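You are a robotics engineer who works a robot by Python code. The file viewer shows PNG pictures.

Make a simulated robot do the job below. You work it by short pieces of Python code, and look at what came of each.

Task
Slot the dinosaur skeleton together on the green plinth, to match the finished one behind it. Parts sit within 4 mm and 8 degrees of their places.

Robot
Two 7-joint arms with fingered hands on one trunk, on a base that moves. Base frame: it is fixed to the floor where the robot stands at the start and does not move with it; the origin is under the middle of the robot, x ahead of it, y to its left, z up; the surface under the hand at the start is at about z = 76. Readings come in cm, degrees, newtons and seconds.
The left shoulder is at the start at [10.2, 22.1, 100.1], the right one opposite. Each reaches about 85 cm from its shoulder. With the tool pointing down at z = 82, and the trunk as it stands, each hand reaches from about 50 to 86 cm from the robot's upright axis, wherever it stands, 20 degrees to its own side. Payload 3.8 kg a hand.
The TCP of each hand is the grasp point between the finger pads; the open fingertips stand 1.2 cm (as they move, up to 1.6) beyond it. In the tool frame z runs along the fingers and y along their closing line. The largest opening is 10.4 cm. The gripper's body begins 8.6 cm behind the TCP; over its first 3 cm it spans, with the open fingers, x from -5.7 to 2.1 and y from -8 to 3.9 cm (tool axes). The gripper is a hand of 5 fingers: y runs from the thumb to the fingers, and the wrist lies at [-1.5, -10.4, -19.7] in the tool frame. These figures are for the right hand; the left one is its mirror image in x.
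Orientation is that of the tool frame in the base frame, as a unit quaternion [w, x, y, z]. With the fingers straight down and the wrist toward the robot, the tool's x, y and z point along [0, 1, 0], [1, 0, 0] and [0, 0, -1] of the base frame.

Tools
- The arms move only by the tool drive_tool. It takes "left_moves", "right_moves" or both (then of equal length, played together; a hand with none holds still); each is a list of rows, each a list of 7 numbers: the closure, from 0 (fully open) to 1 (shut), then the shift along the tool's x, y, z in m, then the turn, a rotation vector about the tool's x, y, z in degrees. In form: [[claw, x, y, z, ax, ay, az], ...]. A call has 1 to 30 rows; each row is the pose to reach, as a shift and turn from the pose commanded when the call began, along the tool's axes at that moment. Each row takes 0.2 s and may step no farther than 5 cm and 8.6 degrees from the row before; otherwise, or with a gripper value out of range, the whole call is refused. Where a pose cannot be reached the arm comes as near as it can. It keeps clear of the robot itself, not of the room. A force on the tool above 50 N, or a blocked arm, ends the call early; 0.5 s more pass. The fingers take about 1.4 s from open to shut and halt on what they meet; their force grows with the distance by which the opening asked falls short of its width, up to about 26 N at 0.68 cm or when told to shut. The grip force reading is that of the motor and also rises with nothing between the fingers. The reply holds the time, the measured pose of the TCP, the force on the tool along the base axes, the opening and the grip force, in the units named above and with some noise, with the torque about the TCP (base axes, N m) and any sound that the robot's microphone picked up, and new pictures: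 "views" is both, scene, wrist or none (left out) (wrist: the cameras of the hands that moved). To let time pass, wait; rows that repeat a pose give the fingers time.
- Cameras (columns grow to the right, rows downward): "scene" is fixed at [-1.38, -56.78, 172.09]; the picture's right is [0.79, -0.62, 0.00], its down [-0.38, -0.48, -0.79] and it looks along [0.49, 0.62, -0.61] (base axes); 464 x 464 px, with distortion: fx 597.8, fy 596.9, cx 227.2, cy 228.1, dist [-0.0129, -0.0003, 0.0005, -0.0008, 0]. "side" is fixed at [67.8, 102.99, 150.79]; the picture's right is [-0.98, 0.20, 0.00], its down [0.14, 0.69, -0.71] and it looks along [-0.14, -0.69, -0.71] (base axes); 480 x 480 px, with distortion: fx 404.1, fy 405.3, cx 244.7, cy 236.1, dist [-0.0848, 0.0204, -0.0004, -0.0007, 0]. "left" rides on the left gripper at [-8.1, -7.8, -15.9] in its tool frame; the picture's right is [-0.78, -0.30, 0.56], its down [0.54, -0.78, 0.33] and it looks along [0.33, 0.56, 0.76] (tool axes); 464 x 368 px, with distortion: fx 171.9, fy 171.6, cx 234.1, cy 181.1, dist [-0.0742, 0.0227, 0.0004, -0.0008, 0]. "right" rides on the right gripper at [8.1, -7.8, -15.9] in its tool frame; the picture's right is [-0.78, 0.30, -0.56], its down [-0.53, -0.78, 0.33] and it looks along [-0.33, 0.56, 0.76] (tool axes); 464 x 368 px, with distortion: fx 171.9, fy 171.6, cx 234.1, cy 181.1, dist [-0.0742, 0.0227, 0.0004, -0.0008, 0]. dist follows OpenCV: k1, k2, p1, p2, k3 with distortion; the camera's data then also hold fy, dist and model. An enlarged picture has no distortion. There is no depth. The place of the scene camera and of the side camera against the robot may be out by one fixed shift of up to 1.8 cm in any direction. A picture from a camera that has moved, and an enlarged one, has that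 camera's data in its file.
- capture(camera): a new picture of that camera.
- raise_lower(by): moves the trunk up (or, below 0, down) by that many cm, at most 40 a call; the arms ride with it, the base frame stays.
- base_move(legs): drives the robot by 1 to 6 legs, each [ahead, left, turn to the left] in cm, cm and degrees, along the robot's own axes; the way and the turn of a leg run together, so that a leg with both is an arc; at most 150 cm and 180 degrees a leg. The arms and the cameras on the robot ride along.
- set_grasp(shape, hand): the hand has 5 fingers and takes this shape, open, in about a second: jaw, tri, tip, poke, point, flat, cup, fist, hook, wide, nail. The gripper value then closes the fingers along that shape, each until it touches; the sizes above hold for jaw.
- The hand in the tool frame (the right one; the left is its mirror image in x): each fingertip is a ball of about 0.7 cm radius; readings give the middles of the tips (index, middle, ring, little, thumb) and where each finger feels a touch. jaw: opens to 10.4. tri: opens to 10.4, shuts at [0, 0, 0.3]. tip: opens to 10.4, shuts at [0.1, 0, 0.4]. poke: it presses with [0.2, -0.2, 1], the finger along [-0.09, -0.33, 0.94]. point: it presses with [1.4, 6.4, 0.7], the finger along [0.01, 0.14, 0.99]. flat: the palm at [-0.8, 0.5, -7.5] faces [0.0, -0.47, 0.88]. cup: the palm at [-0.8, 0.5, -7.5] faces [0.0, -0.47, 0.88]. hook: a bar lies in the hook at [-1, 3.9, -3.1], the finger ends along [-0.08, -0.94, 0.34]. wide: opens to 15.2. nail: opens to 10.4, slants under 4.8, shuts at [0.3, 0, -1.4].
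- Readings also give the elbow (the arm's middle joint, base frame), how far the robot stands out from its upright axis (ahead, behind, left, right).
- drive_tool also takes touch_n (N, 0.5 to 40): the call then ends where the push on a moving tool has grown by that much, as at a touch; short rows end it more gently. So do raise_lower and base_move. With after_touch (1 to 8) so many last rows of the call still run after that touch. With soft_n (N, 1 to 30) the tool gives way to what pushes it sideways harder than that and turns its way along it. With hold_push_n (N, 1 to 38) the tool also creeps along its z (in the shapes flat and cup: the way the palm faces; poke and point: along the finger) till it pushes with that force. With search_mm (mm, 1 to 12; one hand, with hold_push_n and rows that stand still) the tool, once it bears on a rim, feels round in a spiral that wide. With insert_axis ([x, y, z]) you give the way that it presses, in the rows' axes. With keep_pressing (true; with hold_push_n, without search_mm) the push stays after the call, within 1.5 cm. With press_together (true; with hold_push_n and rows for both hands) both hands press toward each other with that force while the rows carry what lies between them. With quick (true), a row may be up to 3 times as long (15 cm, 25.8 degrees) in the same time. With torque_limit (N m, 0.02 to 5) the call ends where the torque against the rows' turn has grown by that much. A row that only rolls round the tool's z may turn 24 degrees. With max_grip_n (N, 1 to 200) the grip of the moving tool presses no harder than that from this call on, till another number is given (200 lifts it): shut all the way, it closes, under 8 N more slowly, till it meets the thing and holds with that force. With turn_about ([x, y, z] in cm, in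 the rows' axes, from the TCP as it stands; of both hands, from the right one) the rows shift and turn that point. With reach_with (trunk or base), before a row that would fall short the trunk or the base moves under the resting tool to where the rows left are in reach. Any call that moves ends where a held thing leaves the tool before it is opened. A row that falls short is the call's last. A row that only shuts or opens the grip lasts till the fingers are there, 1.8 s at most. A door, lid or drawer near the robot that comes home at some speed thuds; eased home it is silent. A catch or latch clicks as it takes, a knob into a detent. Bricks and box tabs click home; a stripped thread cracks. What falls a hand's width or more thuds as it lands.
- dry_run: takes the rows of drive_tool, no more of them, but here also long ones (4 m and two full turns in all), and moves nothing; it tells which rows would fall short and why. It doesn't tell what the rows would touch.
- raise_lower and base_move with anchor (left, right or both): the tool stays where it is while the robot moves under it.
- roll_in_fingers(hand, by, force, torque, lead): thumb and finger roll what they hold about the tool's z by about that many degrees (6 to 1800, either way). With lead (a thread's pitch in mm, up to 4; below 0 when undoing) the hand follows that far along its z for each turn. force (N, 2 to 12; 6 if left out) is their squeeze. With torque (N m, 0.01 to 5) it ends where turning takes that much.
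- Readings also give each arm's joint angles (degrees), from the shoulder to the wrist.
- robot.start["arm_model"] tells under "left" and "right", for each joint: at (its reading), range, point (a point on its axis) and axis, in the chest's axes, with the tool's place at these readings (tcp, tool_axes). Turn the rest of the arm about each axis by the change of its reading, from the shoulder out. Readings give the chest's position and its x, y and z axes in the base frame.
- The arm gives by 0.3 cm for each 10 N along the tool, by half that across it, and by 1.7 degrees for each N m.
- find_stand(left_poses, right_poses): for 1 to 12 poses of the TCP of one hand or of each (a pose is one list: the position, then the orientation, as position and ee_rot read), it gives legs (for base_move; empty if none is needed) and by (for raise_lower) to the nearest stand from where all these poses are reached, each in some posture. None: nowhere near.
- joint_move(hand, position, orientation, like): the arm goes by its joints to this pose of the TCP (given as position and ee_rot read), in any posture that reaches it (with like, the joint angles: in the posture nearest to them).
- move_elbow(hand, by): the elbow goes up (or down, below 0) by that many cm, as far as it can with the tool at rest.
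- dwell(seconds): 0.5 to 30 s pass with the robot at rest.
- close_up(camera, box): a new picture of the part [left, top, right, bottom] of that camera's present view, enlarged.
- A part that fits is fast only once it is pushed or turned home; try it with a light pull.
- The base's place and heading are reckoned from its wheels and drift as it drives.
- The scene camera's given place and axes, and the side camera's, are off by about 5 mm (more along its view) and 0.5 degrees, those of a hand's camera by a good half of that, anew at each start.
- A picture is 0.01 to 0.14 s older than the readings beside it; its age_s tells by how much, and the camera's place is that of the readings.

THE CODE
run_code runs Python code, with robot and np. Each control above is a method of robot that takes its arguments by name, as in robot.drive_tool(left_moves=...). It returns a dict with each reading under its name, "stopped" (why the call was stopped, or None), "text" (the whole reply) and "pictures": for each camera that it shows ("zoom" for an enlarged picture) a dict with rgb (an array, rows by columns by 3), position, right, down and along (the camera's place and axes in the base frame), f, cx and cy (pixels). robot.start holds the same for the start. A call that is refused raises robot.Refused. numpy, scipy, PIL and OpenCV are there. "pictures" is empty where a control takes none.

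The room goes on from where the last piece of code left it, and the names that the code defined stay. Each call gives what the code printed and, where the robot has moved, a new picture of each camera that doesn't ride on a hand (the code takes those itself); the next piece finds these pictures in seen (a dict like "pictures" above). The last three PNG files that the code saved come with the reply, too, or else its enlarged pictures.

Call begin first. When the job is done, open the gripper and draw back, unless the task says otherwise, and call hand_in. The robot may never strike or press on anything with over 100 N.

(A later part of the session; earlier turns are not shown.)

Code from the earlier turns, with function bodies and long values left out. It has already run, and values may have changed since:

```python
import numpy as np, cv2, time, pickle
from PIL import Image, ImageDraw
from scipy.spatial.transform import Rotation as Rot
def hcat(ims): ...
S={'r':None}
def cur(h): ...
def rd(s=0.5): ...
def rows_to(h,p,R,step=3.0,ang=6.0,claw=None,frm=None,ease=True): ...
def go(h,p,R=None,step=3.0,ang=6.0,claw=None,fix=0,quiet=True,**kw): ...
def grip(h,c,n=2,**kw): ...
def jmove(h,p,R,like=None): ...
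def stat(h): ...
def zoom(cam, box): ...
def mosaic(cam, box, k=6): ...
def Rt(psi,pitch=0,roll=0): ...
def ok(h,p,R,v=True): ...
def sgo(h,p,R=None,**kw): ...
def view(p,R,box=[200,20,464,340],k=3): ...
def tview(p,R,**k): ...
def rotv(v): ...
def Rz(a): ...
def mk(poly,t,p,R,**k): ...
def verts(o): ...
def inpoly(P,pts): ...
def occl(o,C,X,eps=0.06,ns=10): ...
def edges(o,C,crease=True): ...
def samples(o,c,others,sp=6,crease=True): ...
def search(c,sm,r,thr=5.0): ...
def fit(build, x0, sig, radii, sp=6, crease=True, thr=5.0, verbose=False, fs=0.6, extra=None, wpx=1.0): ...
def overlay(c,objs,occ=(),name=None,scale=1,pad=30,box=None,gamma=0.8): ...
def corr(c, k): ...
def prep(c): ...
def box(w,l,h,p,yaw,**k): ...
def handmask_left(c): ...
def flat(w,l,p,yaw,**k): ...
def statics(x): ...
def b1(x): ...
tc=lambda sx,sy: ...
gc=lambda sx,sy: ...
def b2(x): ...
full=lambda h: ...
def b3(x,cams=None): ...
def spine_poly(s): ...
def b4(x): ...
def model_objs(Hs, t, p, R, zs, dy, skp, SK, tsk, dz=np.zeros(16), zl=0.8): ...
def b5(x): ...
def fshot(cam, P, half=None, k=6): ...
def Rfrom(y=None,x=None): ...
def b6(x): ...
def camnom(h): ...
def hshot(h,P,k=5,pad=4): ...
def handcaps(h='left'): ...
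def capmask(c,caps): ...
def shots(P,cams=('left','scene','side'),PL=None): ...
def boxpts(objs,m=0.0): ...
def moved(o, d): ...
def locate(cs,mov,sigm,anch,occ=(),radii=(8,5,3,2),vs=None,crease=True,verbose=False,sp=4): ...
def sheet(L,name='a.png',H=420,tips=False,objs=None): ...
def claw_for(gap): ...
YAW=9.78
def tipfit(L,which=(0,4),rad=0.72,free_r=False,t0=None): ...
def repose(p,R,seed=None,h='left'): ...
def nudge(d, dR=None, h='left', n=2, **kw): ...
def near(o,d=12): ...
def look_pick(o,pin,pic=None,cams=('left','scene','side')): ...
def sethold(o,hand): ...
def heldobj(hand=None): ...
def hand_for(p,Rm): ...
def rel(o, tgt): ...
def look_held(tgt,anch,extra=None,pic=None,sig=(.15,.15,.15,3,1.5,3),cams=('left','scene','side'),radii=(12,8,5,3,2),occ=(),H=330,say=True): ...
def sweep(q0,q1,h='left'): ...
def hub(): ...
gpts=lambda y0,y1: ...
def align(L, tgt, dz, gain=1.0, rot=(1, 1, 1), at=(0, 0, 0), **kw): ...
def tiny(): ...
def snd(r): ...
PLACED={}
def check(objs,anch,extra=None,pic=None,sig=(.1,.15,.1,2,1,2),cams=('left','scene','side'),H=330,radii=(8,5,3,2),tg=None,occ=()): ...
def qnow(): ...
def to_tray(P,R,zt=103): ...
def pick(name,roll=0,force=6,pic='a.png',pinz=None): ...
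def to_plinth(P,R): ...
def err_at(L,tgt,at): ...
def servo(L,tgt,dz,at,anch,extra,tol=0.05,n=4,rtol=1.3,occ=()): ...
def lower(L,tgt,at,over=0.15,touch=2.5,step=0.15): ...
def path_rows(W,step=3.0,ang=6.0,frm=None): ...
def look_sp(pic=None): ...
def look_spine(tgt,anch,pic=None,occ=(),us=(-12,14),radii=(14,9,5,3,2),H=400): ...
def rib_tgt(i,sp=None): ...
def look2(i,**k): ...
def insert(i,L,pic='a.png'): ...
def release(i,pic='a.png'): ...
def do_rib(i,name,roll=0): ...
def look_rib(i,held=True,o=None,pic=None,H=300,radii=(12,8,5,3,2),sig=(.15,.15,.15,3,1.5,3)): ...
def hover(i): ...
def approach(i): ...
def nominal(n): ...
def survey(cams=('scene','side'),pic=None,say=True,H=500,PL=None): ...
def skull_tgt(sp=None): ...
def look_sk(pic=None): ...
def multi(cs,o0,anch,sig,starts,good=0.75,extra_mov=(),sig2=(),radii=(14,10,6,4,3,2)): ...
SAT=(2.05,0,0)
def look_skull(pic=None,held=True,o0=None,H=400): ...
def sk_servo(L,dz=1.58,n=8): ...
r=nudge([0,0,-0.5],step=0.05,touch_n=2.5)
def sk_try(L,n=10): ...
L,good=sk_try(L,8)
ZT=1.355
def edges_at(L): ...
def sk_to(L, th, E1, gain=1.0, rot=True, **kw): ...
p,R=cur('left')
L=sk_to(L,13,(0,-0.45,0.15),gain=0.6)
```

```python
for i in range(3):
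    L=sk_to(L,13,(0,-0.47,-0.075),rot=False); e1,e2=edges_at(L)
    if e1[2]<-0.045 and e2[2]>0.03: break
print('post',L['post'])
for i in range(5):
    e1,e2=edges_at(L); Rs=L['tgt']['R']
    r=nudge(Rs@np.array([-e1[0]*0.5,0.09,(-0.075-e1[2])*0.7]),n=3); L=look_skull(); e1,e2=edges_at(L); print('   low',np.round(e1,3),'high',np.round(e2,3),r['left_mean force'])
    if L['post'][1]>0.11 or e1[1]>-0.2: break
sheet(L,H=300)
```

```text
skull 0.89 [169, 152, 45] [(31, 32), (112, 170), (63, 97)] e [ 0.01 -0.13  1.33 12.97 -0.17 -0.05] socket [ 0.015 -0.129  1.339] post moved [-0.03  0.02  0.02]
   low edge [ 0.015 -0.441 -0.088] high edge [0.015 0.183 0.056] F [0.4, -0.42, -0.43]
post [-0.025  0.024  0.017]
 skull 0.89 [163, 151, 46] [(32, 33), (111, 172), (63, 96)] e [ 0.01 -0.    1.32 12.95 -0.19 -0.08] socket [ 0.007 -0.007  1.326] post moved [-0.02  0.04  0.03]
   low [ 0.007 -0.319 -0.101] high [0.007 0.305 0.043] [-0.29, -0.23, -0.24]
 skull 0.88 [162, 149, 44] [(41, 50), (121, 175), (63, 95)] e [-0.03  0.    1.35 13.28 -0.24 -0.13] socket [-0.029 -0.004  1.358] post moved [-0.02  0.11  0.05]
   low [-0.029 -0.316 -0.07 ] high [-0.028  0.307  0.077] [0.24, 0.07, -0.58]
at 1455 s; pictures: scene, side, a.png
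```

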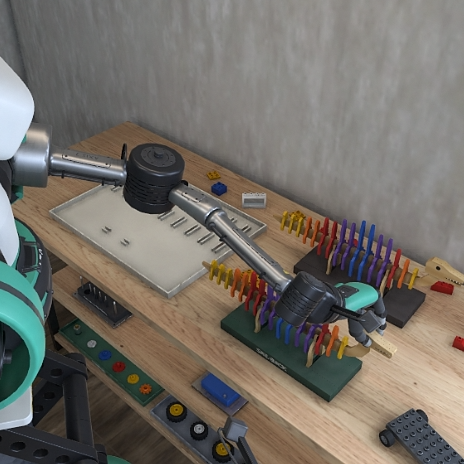

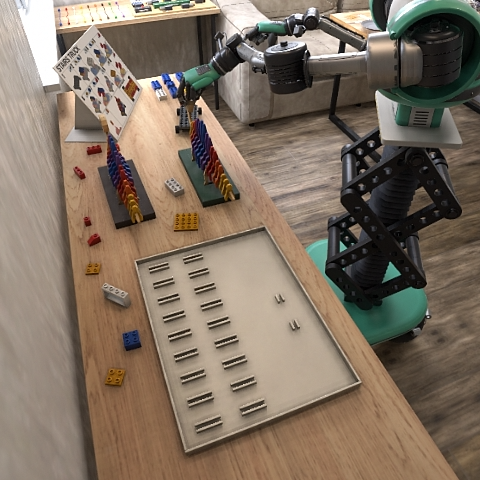

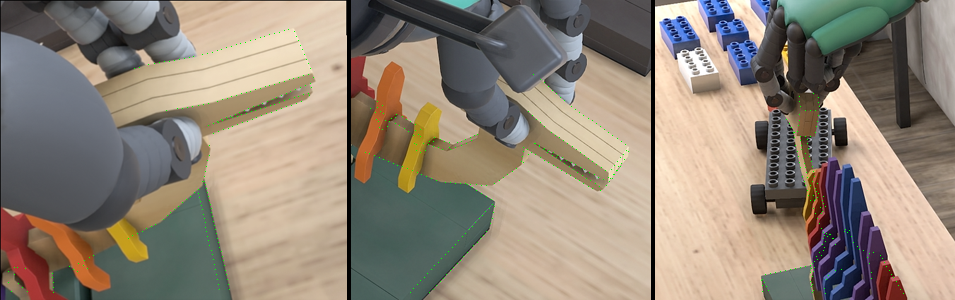

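```python
Rs=L['tgt']['R']
r=nudge(Rs@np.array([0.02,0.03,-0.19]),step=0.05,n=3); L=look_skull(); e1,e2=edges_at(L); print('   low',np.round(e1,3),'high',np.round(e2,3),r['left_mean force'])
if e2[2]<-0.04:
    for th,z in [(9,-0.29),(5,-0.36),(1,-0.48)]:
        L=sk_to(L,th,(0,-0.318-np.clip(L['post'][1]-0.06,0,0.1),z),step=0.1); e1,e2=edges_at(L)
        if e2[2]>-0.02: break
sheet(L,H=300)
```

```text
skull 0.88 [164, 146, 47] [(48, 60), (118, 173), (60, 93)] e [ 0.03  0.02  1.05 12.55 -0.04  0.36] socket [0.029 0.033 1.054] post moved [-0.03  0.13  0.06]
   low [ 0.031 -0.28  -0.371] high [ 0.027  0.345 -0.232] [-0.25, -0.41, 0.48]
 skull 0.93 [170, 168, 45] [(26, 26), (118, 174), (60, 95)] e [ 0.02 -0.01  1.21  9.1   1.4   0.1 ] socket [ 0.021 -0.007  1.161] post moved [-0.08  0.06  0.09]
   low edge [ 0.02  -0.323 -0.245] high edge [ 0.021  0.309 -0.144] F [0.13, 0.2, -0.79]
 skull 0.95 [161, 180, 46] [(2, 2), (119, 178), (58, 93)] e [-0.07  0.01  1.12  4.77 -0.19 -0.21] socket [-0.071  0.006  1.122] post moved [-0.03  0.04  0.03]
   low edge [-0.072 -0.313 -0.26 ] high edge [-0.07   0.325 -0.207] F [-0.06, -0.08, -0.25]
 skull 0.94 [169, 183, 48] [(116, 174), (55, 89)] e [-0.03  0.    0.86  0.81  0.19  0.39] socket [-0.027  0.017  0.85 ] post moved [-0.05 -0.    0.02]
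   low edge [-0.025 -0.303 -0.509] high edge [-0.03   0.337 -0.5  ] F [-0.13, 0.24, -0.25]
at 1470 s; pictures: scene, side, a.png
```

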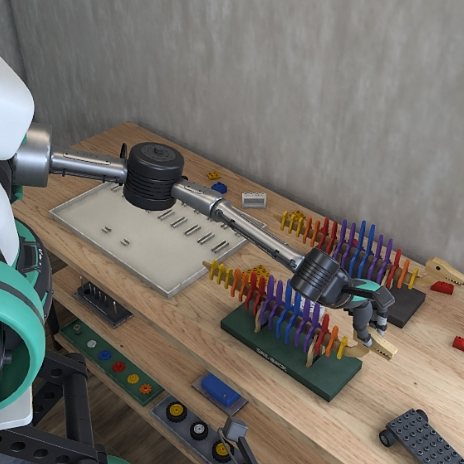

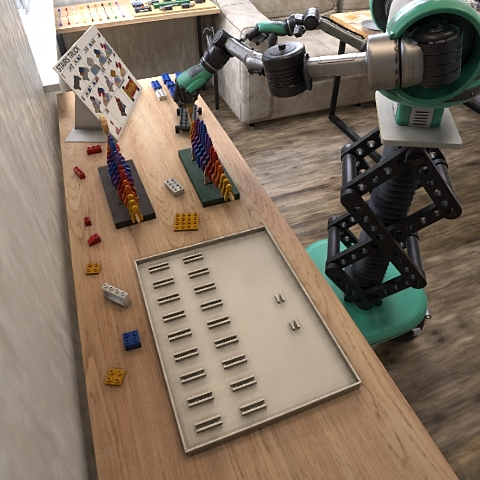

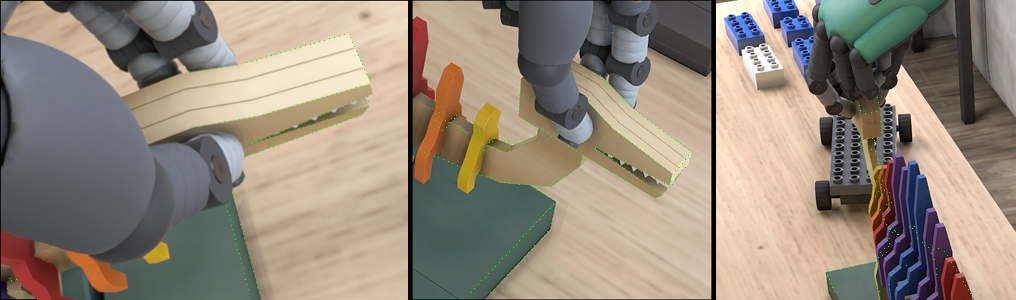

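```python
r=nudge([0,0,-0.5],step=0.08,touch_n=2.5); L=look_skull(); print(S['r']['left_mean force'])
assert L['post'][2]>-0.1 and L['e'][2]<0.6
e=err_at(L,L['tgt'],SAT); r=nudge([0,0,-e[2]+0.03],step=0.06,touch_n=2.5); L=look_skull(); print(S['r']['left_mean force'])
if err_at(L,L['tgt'],SAT)[2]<0.2:
    r=grip('left',0.68,n=4); print(snd(r),r['left_finger_gap']); nudge([0,0,5],step=0.8,n=1)
    L=look_skull(held=False,o0=L['objs'][0]); PLACED['skull']=L['objs'][0]
sheet(L,H=330)
```

```text
skull 0.95 [172, 187, 47] [(110, 167), (50, 85)] e [-0.02 -0.04  0.39  0.08  0.42  1.12] socket [-0.017  0.     0.371] post moved [-0.05 -0.04  0.03]
[-0.21, 0.1, -0.06]
 skull 0.96 [168, 191, 44] [(106, 162), (43, 78)] e [ 0.03  0.01  0.01  0.14 -0.72  0.51] socket [0.029 0.033 0.035] post moved [-0.05  0.04  0.  ]
[-0.04, -0.18, -0.09]
[] 3.16
 skull 0.91 [150, 217, 105] [(3, 3), (105, 162), (41, 78)] e [-0.01  0.02  0.   -0.27  0.47  0.04] socket [-0.011  0.019 -0.016] post moved [-0.05  0.05  0.  ]
at 1485 s; pictures: scene, side, a.png
```

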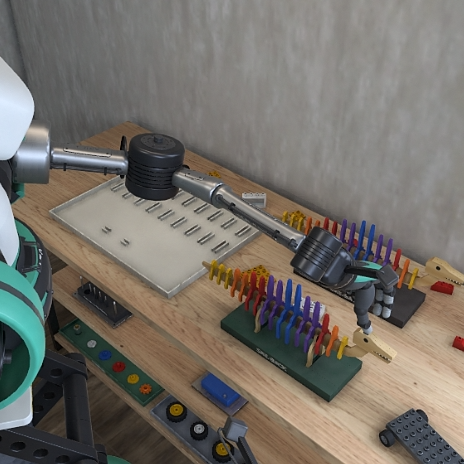

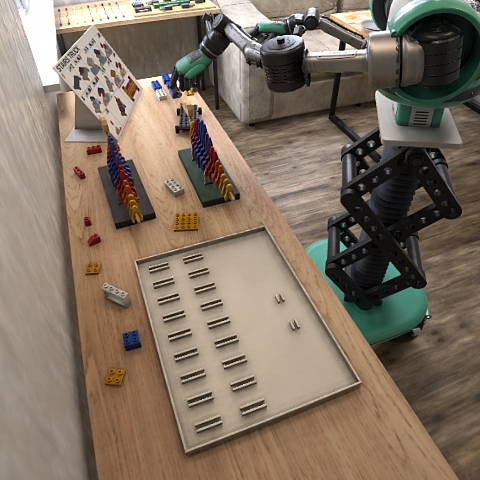

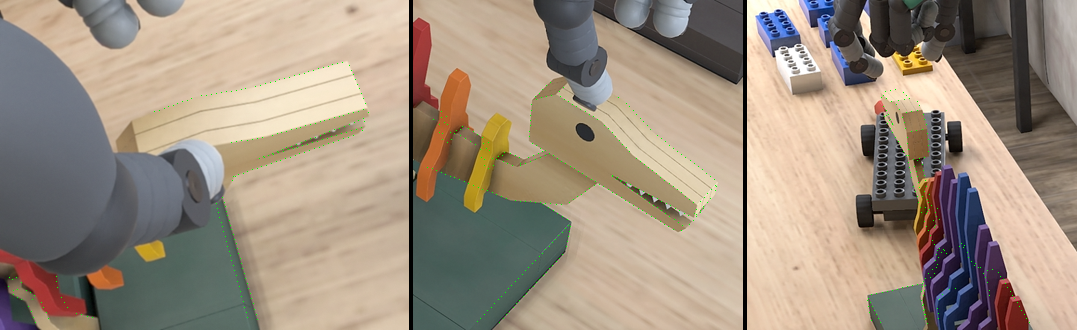

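```python
p,R=cur('left'); sgo('left',[p[0],p[1]+1,102],R,step=2); sgo('left',(65,10,106),Rt(YAW),step=3); sgo('left',(60,48,110),Rt(YAW),step=3)
grip('left',0.0,n=4); rd(5); stat('left')
L=survey(pic='a.png',H=650)
print('largest offsets',sorted([(round(float(np.linalg.norm(rel(PLACED[n],nominal(n))[:3])),2),round(float(np.linalg.norm(rel(PLACED[n],nominal(n))[3:])),1),n) for n in PLACED])[::-1][:4],len(PLACED))
a=np.asarray(robot.start['pictures']['side']['rgb']).astype(int); b=np.asarray(robot.capture(camera='side')['pictures']['side']['rgb']).astype(int)
a2=np.asarray(robot.start['pictures']['scene']['rgb']).astype(int); b2=np.asarray(robot.capture(camera='scene')['pictures']['scene']['rgb']).astype(int)
hcat([Image.fromarray(np.clip(np.abs(x-y)*3,0,255).astype('uint8')) for x,y in((a,b),(a2,b2))]).save('b.png')
```

```text
left stopped: None err 0.43 cm 0.52 deg [64.91, 10.36, 105.78] [ 90.  40. -80.  99.  51. -96.  85.] [0.3, 0.8, 0.6]
left [60.03, 47.82, 110.2] [0.0, 0.642, 0.767, 0.004] q [ 92. 109. -75. 124.  70. -75.  48.] elb [22.09, 64.55, 123.5] F [-0.5, 0.0, -0.5] gap 9.88 0.0 chest [5.71, 16.41, 122.81]
leg1 [-0.06 -0.04 -0.01 -0.03  0.04  0.04] 137 / 167
leg0 [-0.05 -0.02 -0.02 -0.04  0.19 -0.14] 125 / 133
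spine [ 0.03 -0.04 -0.03  0.23 -0.07  0.14] 402 / 473
r15 [-0.   -0.03 -0.03  0.1  -0.03 -0.14] 94 / 103
r14 [-0.01 -0.01 -0.03  0.05 -0.02  0.38] 154 / 171
r13 [-0.01 -0.01 -0.04 -0.02 -0.06  0.38] 209 / 237
r12 [-0.03  0.01 -0.05 -0.04 -0.03  0.05] 221 / 266
r11 [-0.04 -0.01 -0.04  0.06 -0.07 -0.62] 205 / 208
r10 [-0.06 -0.   -0.04  0.05 -0.06  1.39] 207 / 214
r9 [-0.05 -0.01 -0.04  0.08 -0.05  0.39] 205 / 214
r8 [-0.06 -0.01 -0.05  0.15 -0.07 -0.11] 200 / 207
r7 [-0.05  0.01 -0.06  0.13 -0.06  0.22] 199 / 202
r6 [-0.06 -0.01 -0.05  0.19 -0.04  0.55] 145 / 154
r5 [-0.09 -0.01 -0.04  0.15 -0.1  -0.5 ] 166 / 182
r4 [-0.06 -0.02 -0.05  0.25 -0.12  0.55] 123 / 133
r3 [-0.07  0.   -0.05  0.17 -0.09  0.54] 142 / 163
r2 [-0.07 -0.01 -0.06  0.31 -0.13  0.6 ] 111 / 115
r1 [-0.09 -0.02 -0.06  0.34 -0.14  0.59] 110 / 115
r0 [-0.09 -0.01 -0.06  0.29 -0.11  0.6 ] 118 / 125
skull [-0.01 -0.   -0.03 -0.11  0.11  0.07] 352 / 379
largest offsets [(0.11, 0.7, 'r1'), (0.11, 0.7, 'r0'), (0.1, 0.5, 'r5'), (0.09, 0.7, 'r2')] 20
at 1510 s; pictures: scene, side, a.png, b.png
```

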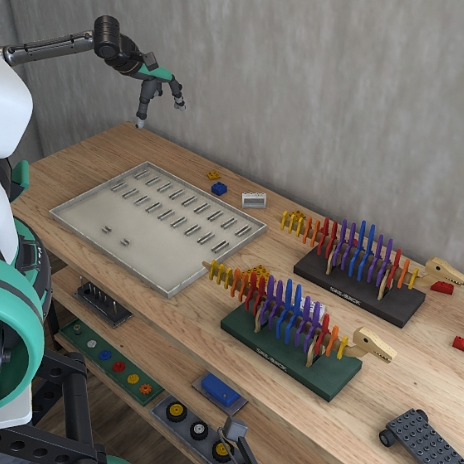

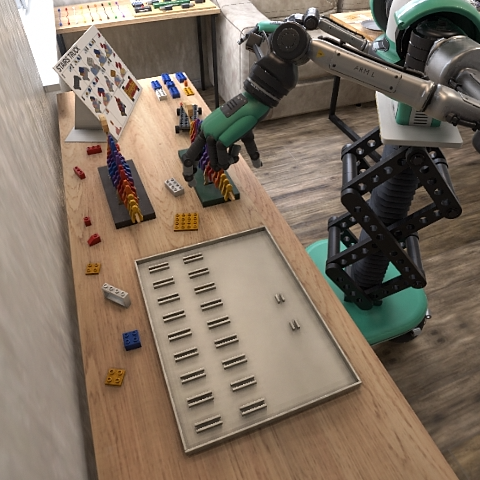

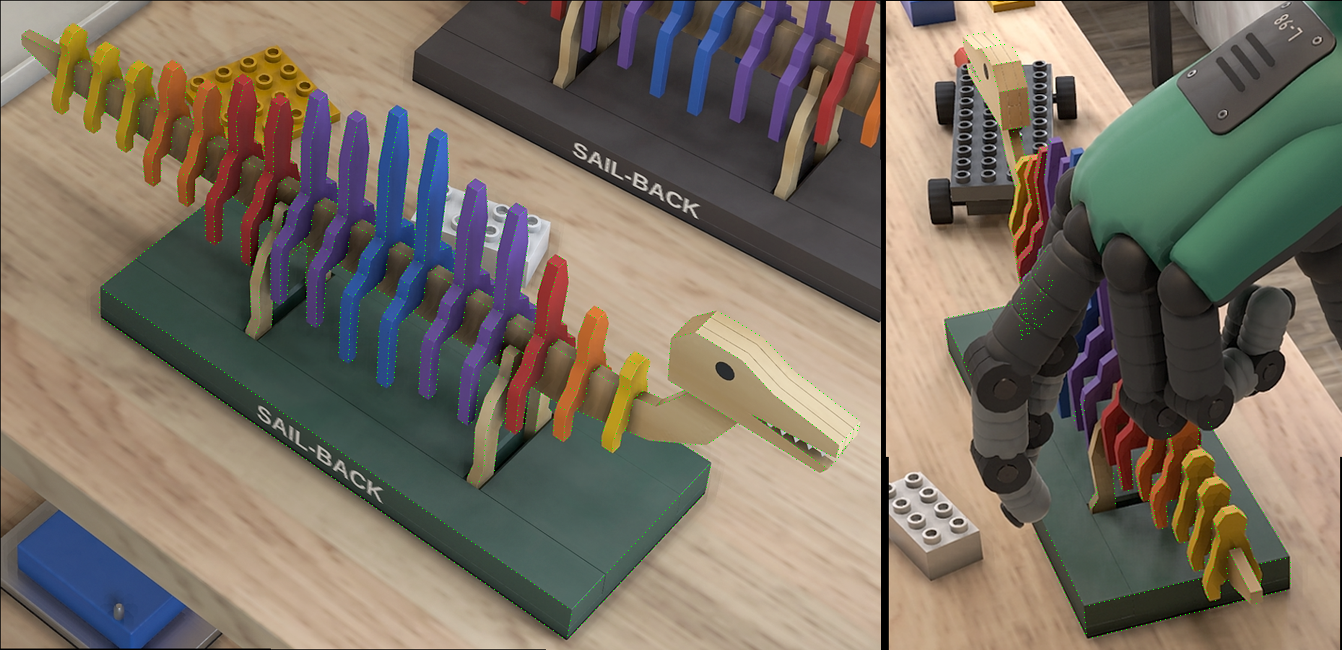

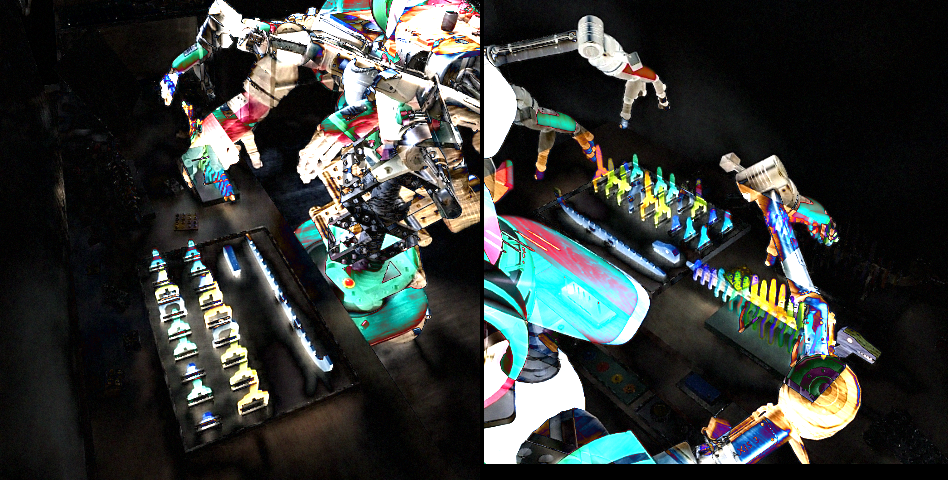

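Request:
hand_in()

```text
Handed in.
```

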